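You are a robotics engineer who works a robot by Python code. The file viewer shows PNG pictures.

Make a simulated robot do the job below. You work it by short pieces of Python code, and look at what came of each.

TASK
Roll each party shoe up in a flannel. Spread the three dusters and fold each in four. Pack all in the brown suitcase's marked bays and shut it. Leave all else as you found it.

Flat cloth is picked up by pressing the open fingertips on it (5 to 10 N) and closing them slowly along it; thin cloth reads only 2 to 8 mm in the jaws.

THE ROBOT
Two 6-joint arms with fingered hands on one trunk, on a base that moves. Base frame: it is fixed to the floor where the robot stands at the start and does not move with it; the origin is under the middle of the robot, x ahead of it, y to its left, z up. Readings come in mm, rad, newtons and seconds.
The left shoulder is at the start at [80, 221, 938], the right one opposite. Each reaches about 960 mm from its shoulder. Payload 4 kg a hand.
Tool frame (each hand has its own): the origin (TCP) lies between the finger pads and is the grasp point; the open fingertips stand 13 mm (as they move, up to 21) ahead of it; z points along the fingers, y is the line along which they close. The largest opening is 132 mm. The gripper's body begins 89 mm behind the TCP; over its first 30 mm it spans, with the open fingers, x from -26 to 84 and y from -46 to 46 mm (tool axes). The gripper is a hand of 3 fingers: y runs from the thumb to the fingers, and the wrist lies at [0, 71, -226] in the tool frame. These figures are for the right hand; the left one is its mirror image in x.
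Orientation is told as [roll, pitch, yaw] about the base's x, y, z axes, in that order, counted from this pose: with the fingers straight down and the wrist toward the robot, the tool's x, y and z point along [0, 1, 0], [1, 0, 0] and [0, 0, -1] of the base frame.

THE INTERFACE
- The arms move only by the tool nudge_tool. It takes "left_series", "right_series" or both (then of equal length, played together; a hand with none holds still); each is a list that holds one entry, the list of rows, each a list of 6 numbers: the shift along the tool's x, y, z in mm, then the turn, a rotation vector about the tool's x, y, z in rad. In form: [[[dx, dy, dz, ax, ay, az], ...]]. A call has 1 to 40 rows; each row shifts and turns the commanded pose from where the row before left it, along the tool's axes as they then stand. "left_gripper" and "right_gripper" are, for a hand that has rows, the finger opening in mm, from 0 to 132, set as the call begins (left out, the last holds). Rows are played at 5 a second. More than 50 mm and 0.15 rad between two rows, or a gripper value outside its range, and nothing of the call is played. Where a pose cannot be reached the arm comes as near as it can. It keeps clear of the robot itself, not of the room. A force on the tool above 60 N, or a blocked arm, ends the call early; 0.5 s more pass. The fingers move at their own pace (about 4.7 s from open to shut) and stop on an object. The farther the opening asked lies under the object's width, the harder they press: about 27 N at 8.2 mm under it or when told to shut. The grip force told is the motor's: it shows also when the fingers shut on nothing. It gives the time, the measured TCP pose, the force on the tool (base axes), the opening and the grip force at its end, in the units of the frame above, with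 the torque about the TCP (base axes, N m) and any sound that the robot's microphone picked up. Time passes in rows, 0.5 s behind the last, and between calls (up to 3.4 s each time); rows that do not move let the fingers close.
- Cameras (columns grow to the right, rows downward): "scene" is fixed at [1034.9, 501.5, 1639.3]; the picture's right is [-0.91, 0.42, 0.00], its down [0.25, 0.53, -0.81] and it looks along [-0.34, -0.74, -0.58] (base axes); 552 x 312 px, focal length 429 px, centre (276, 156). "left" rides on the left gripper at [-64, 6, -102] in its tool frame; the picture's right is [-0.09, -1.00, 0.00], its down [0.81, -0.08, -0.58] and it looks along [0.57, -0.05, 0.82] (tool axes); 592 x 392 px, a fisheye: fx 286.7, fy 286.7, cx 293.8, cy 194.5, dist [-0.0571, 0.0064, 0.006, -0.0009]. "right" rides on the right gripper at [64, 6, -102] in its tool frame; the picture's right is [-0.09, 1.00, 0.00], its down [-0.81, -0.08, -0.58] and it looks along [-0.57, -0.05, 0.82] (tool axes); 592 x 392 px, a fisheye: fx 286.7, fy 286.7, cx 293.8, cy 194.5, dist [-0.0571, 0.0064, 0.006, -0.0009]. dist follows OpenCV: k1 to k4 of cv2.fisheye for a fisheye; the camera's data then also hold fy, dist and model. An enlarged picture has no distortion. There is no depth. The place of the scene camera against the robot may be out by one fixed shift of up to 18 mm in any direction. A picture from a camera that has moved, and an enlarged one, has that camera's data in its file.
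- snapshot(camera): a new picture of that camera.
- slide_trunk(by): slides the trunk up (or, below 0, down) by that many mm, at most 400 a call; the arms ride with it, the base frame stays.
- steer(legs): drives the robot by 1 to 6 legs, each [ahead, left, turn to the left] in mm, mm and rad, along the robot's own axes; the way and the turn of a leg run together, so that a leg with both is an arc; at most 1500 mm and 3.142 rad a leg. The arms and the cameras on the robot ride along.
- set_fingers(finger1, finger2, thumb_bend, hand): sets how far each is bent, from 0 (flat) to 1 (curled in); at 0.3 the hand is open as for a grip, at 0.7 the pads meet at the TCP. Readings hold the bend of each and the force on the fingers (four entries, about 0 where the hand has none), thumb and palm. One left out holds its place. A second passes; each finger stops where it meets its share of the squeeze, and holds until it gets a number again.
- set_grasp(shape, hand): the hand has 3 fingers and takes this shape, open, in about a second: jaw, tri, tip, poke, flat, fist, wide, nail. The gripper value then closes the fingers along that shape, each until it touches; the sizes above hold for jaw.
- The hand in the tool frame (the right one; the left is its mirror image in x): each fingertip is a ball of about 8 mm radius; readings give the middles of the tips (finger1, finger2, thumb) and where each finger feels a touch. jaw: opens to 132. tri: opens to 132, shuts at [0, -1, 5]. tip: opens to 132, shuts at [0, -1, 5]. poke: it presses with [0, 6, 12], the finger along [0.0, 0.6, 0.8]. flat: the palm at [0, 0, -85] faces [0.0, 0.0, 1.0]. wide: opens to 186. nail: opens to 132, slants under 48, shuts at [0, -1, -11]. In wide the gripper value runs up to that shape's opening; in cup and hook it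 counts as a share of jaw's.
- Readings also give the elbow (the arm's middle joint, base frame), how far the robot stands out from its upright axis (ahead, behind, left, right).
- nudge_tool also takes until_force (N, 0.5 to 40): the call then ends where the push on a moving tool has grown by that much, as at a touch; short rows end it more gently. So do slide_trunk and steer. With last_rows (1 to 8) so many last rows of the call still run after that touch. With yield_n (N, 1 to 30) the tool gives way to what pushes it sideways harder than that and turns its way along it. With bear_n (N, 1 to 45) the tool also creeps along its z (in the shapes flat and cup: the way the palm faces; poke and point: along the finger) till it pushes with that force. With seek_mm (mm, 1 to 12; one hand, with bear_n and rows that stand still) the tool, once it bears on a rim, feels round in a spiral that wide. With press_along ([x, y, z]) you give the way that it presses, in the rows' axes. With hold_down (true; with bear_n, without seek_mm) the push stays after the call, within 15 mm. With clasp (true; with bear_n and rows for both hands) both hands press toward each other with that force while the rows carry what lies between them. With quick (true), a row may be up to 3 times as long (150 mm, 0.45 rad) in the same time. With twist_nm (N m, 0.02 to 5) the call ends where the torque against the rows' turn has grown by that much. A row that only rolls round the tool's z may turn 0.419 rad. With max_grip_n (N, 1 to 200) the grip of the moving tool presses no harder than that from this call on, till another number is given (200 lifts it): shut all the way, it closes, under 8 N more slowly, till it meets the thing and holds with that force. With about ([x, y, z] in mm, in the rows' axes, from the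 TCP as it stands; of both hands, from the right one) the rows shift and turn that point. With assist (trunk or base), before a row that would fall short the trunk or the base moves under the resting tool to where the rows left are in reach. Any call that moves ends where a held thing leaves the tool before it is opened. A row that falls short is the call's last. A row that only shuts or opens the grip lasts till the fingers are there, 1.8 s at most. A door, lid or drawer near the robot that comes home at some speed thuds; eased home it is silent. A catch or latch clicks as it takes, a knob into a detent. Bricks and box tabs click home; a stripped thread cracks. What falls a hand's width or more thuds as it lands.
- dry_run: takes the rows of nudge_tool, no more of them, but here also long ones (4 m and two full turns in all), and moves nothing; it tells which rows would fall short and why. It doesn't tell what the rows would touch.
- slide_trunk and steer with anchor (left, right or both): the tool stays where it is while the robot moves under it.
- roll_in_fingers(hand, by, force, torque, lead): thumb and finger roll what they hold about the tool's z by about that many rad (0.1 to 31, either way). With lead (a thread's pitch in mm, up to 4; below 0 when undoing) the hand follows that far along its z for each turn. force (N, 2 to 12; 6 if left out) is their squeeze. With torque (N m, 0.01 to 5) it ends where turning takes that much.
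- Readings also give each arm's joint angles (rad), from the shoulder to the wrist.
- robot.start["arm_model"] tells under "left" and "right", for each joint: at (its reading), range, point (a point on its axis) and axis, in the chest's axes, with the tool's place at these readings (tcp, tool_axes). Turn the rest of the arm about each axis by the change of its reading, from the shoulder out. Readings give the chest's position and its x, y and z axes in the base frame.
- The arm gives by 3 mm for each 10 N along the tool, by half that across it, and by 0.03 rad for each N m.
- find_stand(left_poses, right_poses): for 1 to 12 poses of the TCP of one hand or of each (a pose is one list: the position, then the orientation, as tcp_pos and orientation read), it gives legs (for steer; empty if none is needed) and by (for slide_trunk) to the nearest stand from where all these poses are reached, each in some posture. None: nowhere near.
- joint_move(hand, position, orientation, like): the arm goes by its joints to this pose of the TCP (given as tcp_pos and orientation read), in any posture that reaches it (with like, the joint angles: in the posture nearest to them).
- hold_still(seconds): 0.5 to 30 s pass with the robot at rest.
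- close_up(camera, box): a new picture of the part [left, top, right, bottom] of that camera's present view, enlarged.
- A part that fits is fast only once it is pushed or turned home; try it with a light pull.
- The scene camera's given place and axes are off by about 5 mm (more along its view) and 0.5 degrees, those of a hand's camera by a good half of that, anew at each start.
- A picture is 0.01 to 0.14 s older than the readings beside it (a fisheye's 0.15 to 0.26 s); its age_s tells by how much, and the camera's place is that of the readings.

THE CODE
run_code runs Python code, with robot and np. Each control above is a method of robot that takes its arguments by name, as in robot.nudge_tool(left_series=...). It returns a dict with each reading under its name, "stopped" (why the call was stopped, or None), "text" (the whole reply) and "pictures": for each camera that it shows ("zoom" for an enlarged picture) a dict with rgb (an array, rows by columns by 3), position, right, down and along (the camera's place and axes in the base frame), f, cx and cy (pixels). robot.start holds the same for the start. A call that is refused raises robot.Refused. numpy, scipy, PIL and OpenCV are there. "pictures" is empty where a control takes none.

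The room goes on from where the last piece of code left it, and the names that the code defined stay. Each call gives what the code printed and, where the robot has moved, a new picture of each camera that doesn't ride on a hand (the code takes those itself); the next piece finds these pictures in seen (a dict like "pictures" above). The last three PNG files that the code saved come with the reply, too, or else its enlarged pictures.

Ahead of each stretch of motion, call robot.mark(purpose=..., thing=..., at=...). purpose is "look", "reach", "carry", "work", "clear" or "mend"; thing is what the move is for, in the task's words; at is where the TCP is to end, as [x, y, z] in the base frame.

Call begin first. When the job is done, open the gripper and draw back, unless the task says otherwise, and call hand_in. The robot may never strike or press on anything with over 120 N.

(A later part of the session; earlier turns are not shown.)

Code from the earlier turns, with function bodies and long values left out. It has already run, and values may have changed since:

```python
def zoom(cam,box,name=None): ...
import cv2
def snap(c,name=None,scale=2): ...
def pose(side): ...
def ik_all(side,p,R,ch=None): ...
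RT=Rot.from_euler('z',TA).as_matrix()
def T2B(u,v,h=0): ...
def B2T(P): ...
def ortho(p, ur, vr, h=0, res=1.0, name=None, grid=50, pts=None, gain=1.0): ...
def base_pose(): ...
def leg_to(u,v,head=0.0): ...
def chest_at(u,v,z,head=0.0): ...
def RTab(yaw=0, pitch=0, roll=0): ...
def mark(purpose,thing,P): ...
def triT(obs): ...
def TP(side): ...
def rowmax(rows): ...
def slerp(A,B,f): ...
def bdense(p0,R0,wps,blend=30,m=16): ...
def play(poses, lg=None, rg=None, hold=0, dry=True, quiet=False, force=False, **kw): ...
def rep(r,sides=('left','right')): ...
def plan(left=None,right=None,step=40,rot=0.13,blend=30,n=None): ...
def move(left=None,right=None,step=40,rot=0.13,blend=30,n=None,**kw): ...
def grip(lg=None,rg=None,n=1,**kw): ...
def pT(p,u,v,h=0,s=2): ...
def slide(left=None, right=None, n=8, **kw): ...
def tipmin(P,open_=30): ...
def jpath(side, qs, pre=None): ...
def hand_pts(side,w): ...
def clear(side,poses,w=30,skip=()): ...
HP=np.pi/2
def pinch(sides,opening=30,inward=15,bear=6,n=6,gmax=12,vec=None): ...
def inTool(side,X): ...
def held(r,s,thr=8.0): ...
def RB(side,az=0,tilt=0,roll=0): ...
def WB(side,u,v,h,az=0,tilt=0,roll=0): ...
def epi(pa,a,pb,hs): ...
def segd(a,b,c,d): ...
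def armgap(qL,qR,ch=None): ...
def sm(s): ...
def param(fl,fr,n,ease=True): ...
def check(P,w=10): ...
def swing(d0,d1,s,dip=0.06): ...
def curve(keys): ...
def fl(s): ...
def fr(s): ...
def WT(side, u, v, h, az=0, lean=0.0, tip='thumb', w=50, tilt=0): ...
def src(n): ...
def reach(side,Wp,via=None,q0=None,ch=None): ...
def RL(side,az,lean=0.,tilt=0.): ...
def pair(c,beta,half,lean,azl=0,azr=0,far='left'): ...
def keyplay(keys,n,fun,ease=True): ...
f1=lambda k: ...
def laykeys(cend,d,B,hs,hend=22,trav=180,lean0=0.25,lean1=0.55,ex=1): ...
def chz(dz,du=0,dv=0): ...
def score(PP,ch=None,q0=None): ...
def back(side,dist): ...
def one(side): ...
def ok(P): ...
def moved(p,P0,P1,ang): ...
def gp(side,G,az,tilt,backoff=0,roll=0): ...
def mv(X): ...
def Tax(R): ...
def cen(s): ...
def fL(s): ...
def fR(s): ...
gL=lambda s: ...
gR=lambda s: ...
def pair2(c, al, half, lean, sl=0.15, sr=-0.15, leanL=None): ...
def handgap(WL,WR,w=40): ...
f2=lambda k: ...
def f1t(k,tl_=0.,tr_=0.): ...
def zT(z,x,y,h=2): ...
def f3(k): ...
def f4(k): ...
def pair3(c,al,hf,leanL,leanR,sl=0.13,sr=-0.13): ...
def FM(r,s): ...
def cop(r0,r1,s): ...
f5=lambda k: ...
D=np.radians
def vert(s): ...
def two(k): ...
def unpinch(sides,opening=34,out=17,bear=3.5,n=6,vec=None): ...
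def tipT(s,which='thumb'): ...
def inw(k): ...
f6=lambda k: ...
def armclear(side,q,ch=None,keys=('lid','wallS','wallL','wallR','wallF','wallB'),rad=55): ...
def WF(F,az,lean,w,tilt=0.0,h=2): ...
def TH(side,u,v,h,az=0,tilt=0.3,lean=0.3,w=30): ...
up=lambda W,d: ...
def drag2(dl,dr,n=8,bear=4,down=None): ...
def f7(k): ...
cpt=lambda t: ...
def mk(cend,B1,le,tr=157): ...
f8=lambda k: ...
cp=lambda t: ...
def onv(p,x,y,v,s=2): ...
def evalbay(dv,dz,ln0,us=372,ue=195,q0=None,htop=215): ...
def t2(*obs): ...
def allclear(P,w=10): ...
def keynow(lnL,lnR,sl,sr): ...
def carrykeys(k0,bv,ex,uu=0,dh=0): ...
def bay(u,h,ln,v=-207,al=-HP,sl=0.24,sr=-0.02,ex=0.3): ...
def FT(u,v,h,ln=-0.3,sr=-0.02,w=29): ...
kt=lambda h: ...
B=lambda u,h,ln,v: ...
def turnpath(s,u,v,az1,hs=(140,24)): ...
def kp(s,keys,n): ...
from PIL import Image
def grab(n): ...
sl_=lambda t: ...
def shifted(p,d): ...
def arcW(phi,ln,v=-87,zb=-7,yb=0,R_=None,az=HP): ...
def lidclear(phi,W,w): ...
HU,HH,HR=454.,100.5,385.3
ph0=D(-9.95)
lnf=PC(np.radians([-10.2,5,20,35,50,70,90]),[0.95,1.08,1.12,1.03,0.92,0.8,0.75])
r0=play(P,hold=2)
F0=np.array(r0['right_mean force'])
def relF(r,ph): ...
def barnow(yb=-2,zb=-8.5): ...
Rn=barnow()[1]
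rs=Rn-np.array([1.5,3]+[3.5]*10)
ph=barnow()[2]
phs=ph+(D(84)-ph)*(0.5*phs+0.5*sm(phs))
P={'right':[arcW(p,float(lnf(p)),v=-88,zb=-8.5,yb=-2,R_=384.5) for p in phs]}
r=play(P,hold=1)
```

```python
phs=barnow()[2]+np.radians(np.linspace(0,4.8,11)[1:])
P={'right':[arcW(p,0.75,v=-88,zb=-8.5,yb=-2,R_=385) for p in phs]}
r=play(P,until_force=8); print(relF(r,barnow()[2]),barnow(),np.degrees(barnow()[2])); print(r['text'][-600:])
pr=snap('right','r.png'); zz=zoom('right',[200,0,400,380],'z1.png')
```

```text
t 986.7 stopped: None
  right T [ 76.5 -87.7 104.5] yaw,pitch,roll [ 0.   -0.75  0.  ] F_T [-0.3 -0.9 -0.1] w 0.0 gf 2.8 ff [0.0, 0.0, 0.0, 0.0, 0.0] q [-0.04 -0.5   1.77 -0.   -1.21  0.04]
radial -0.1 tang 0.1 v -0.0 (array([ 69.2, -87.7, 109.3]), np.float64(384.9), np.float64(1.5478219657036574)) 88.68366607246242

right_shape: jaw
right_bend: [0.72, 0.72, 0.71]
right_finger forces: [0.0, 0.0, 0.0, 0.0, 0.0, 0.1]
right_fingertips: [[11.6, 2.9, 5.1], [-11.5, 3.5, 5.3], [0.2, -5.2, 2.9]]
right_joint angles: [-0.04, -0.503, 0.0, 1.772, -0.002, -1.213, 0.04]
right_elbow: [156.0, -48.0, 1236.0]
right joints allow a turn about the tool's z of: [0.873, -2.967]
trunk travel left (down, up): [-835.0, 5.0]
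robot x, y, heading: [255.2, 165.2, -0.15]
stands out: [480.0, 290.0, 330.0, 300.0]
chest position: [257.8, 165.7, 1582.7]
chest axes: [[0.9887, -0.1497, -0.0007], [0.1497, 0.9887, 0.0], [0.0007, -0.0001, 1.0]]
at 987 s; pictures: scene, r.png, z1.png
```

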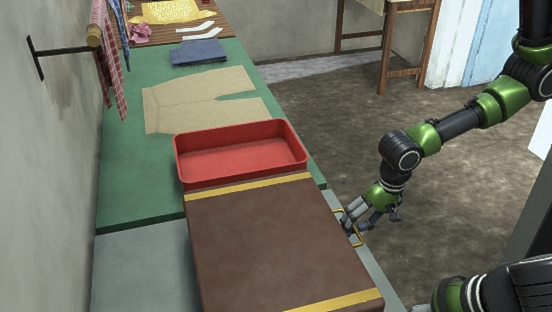

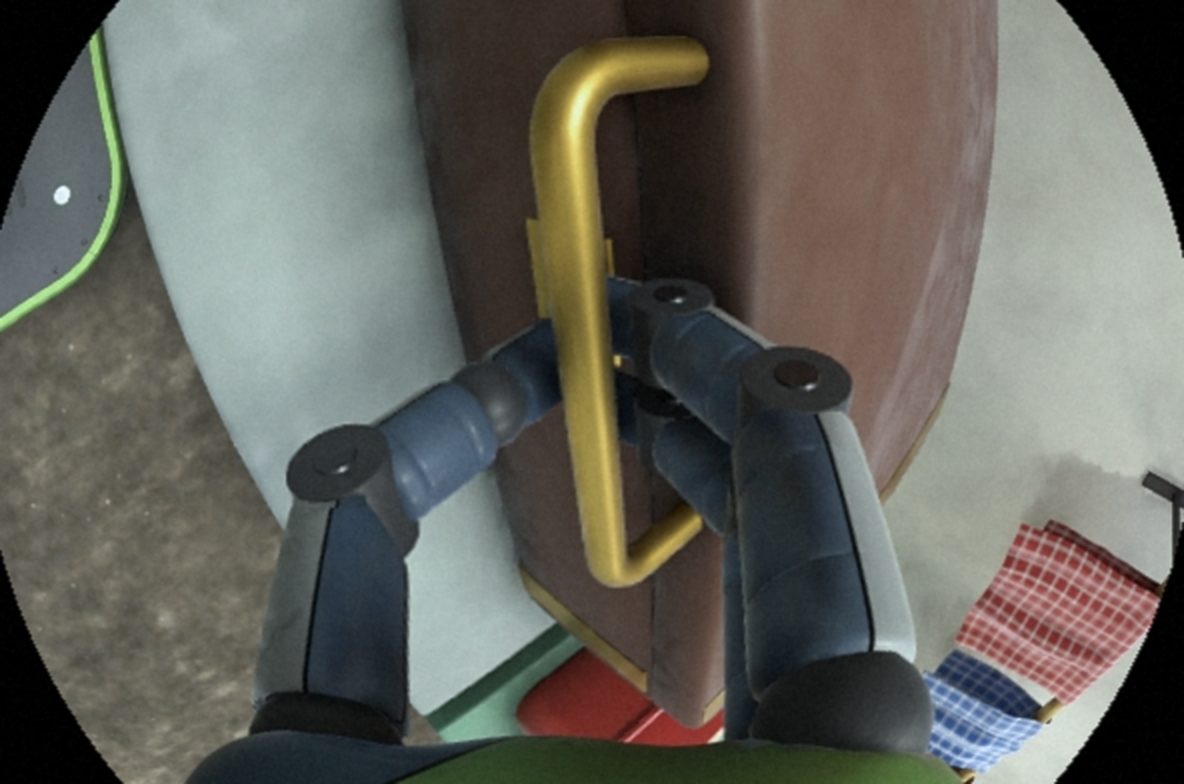

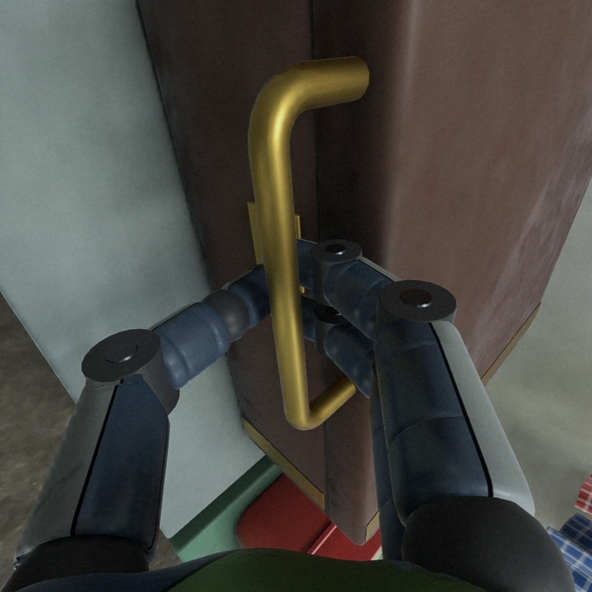

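```python
z1=zoom('right',[290,300,370,380],'z1.png'); z2=zoom('right',[280,0,380,150],'z2.png'); z3=zoom('left',[300,0,592,392],'z3.png')
print([l for l in r['text'].split('\n') if 'sound' in l.lower() or 'click' in l.lower() or 'thud' in l.lower()], [k for k in r if 'sound' in k])
```

```text
[] []
at 987 s; pictures: z1.png, z2.png, z3.png
```

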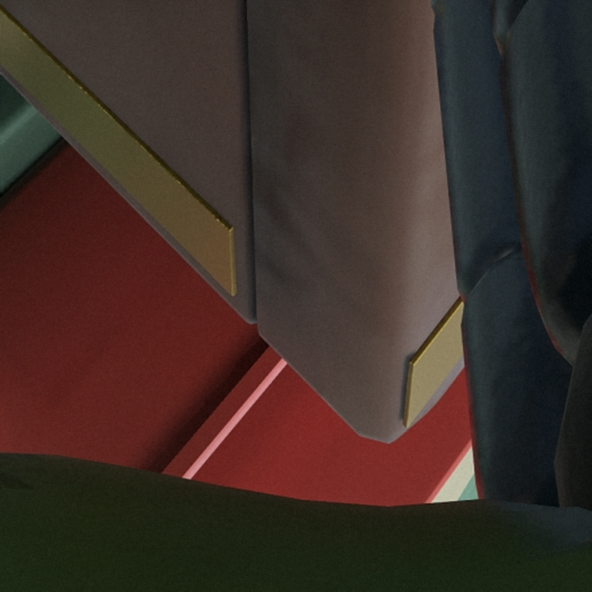

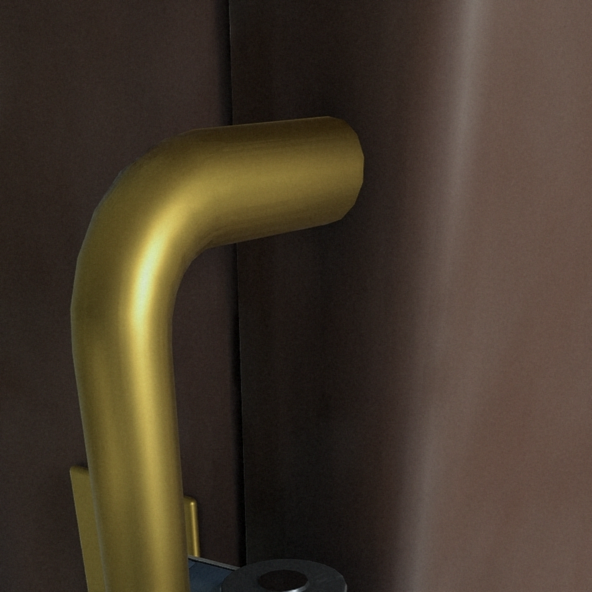

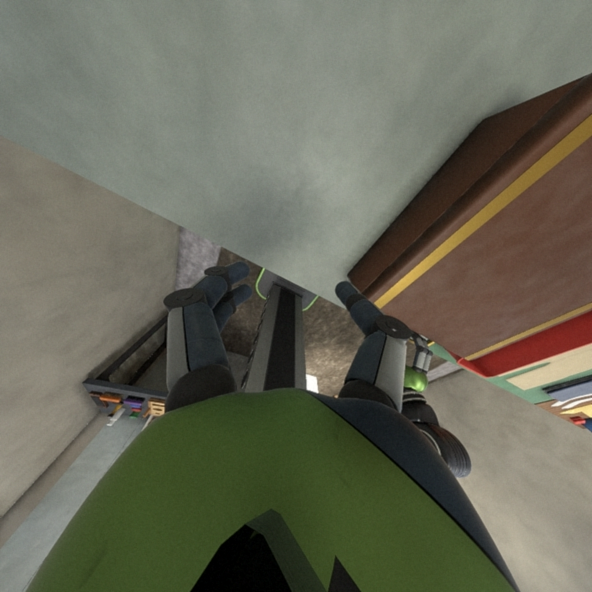

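```python
p,R=pose('right')
Wend=(T2B(10,-120,270),RL('right',HP,0.75))
mark('clear','suitcase lid handle',Wend[0])
P={'right':[(p+R@np.array([0,y,z]),R) for y,z in ((-0.5,0),(-1,-1),(-1.5,-2),(-2,-4),(-2,-6))]}
r=play(P,rg=25)
P=plan(right=[(p+R@np.array([0,-1,-45]),R),Wend],step=18,blend=15); print(score(P),ok(P))
if ok(P)[0]: r=play(P)
pr=snap('right','r.png'); ps=snap('scene','s.png'); pl=snap('left','l.png')
```

```text
t 988.9 stopped: None
  right T [ 70.1 -87.8 107. ] yaw,pitch,roll [ 0.   -0.75  0.  ] F_T [-1.7 -0.9  0. ] w 25.3 gf 0.1 ff [0.5, 1.1, 0.1, 0.0, 0.1] q [-0.04 -0.52  1.79 -0.   -1.21  0.04]
  > right_touch: [[11.4, 36.2, 2.1], [-11.7, 36.3, 3.9], -]
{'right': (0.1, 'q5', 1.56, 'q6', 0.24, 'elb', 1.81)} (True, 'every row is in reach')
t 992.4 stopped: None
  right T [  11.4 -119.4  269.3] yaw,pitch,roll [-0.   -0.75  0.  ] F_T [-0.4 -0.2 -0.4] w 24.5 gf 0.1 ff [0.1, 0.0, 0.1, 0.0, 0.0] q [ 0.24 -0.78  2.38  0.01 -1.55 -0.24]
at 992 s; pictures: scene, r.png, s.png, l.png
```

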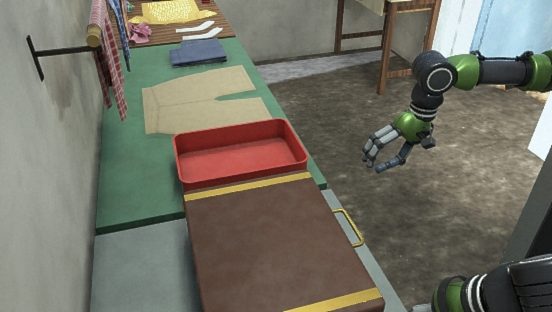

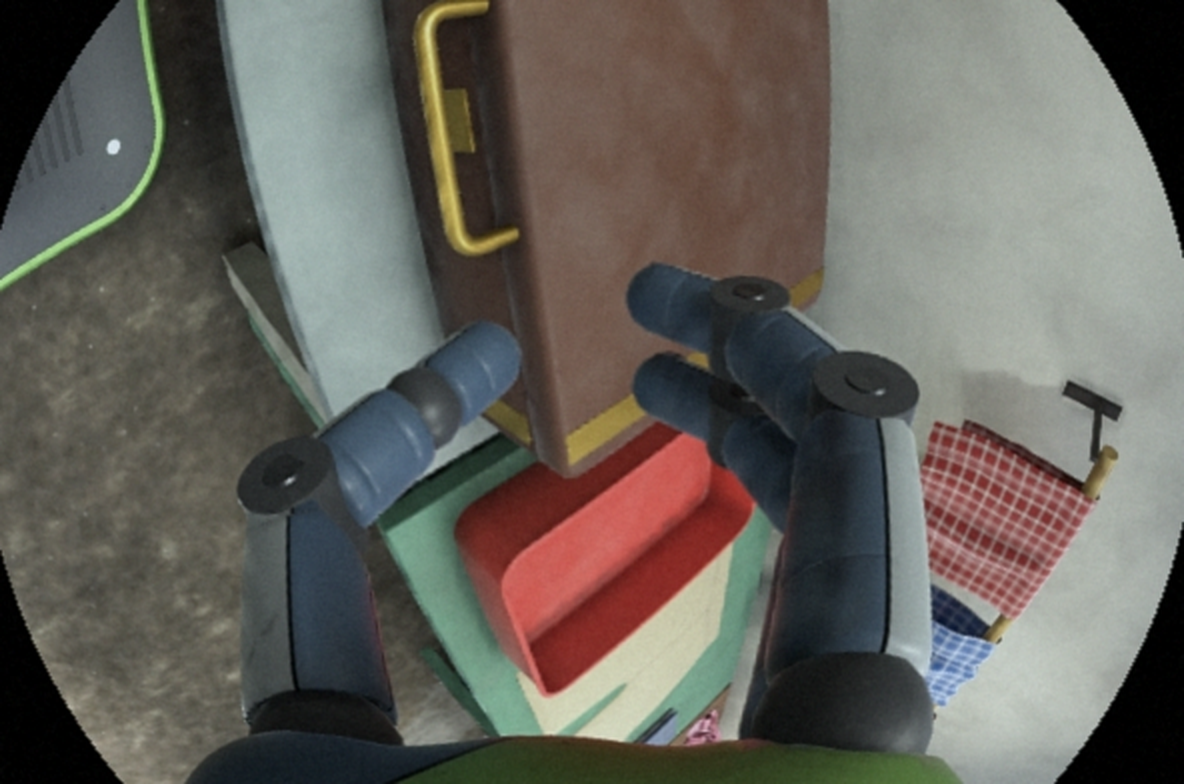

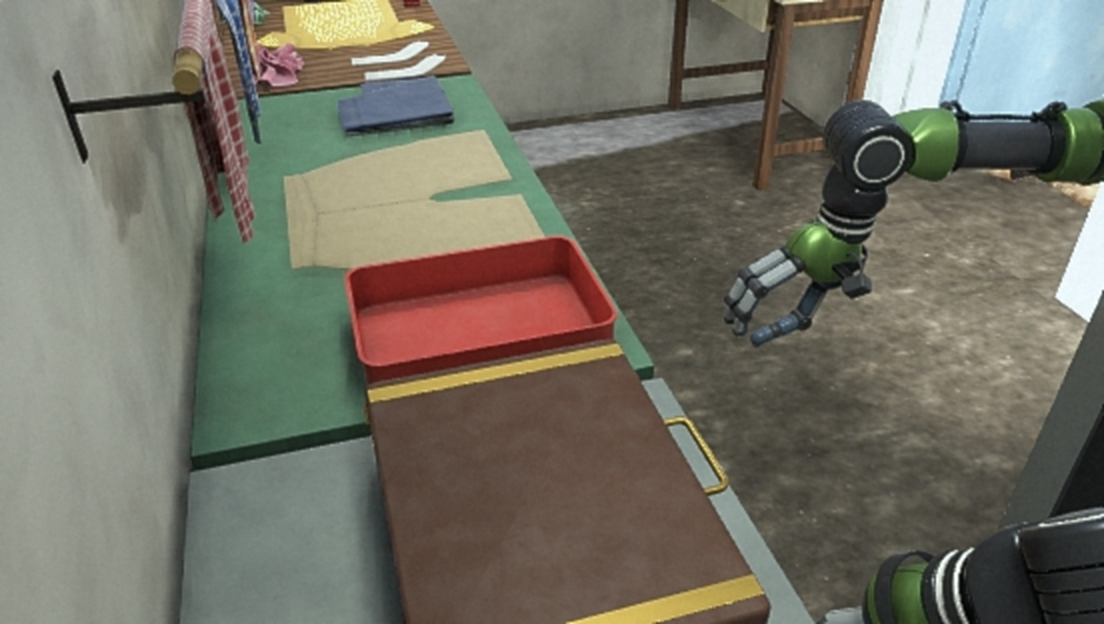

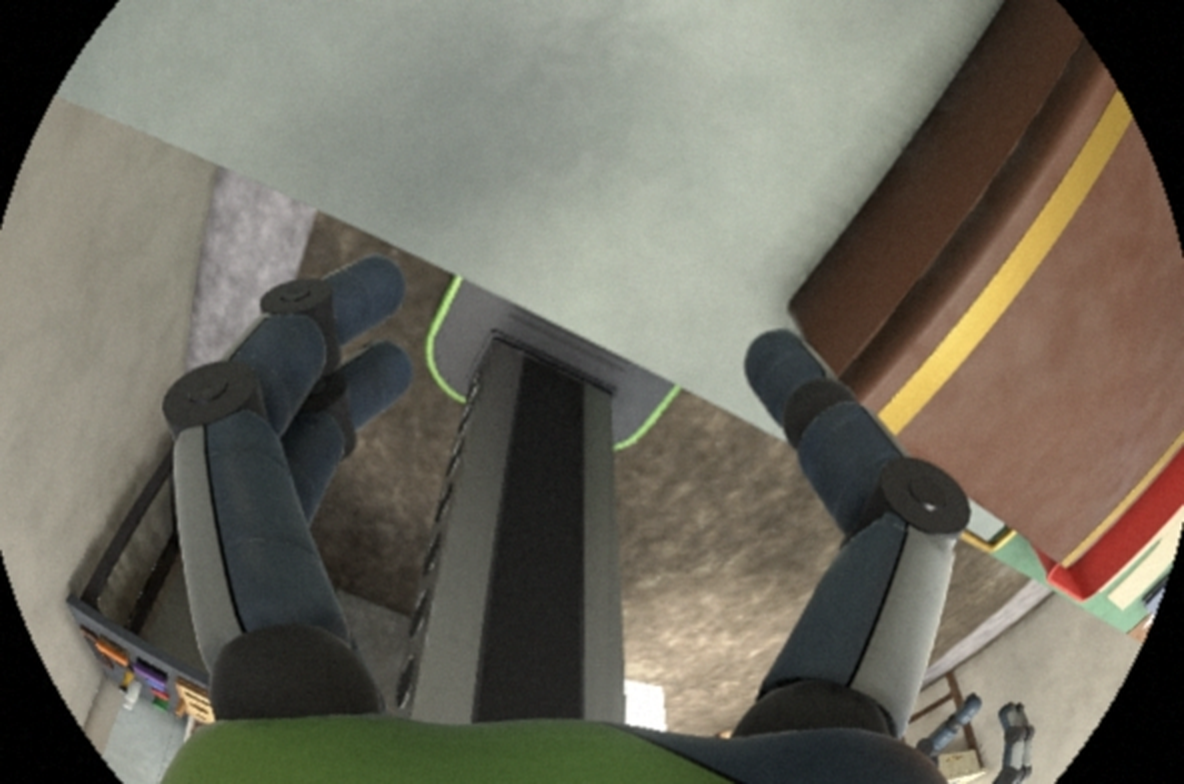

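```python
a=robot.start['pictures']['scene']['rgb']; b=ps['rgb']
d=np.clip(np.abs(cv2.GaussianBlur(a,(3,3),0).astype(int)-cv2.GaussianBlur(b,(3,3),0).astype(int))*3,0,255).astype(np.uint8)
Image.fromarray(np.vstack([np.hstack([a,b]),np.hstack([d,((a.astype(int)+b)//2).astype(np.uint8)])])).save('cmp.png')
z=zoom('right',[200,0,300,240],'z1.png')
```

```text
at 992 s; pictures: cmp.png, z1.png
```

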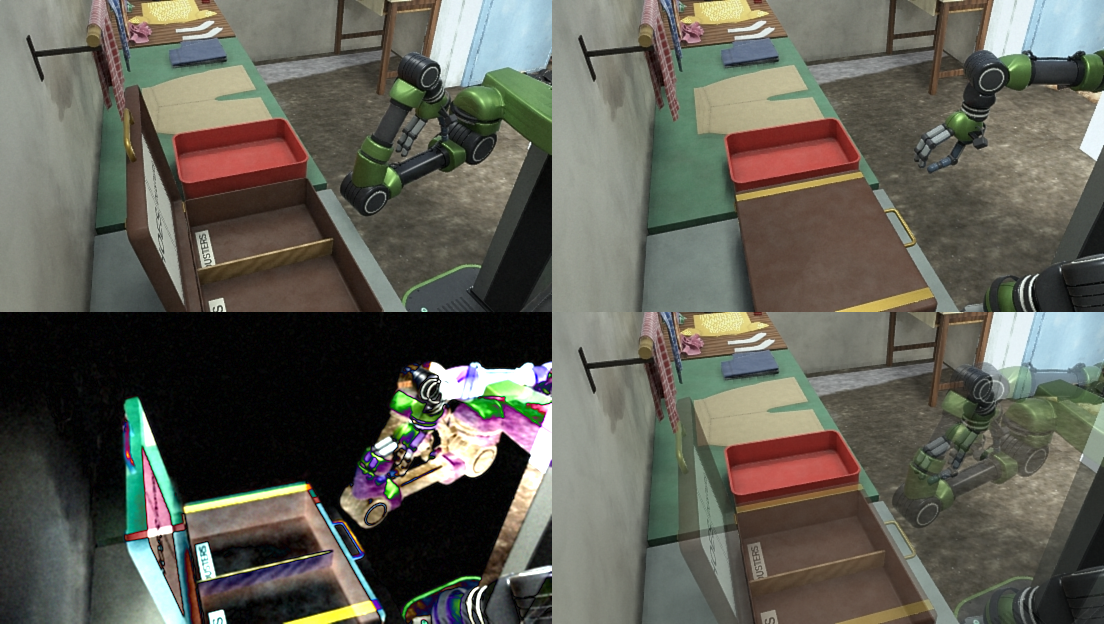

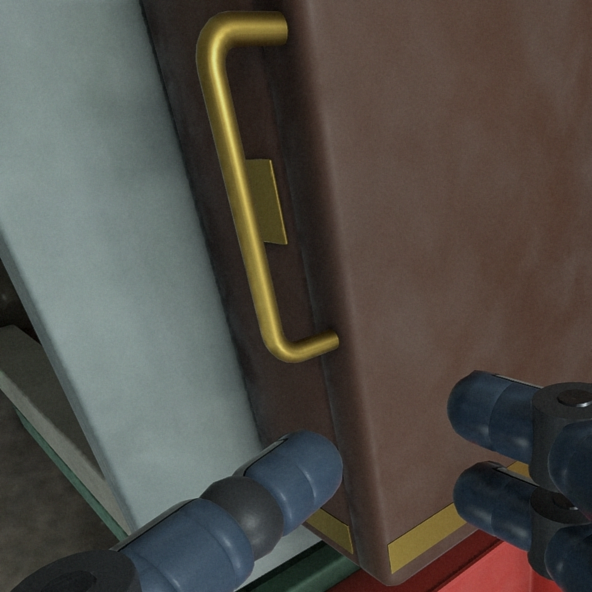

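Request:
hand_in()

```text
Handed in.
```

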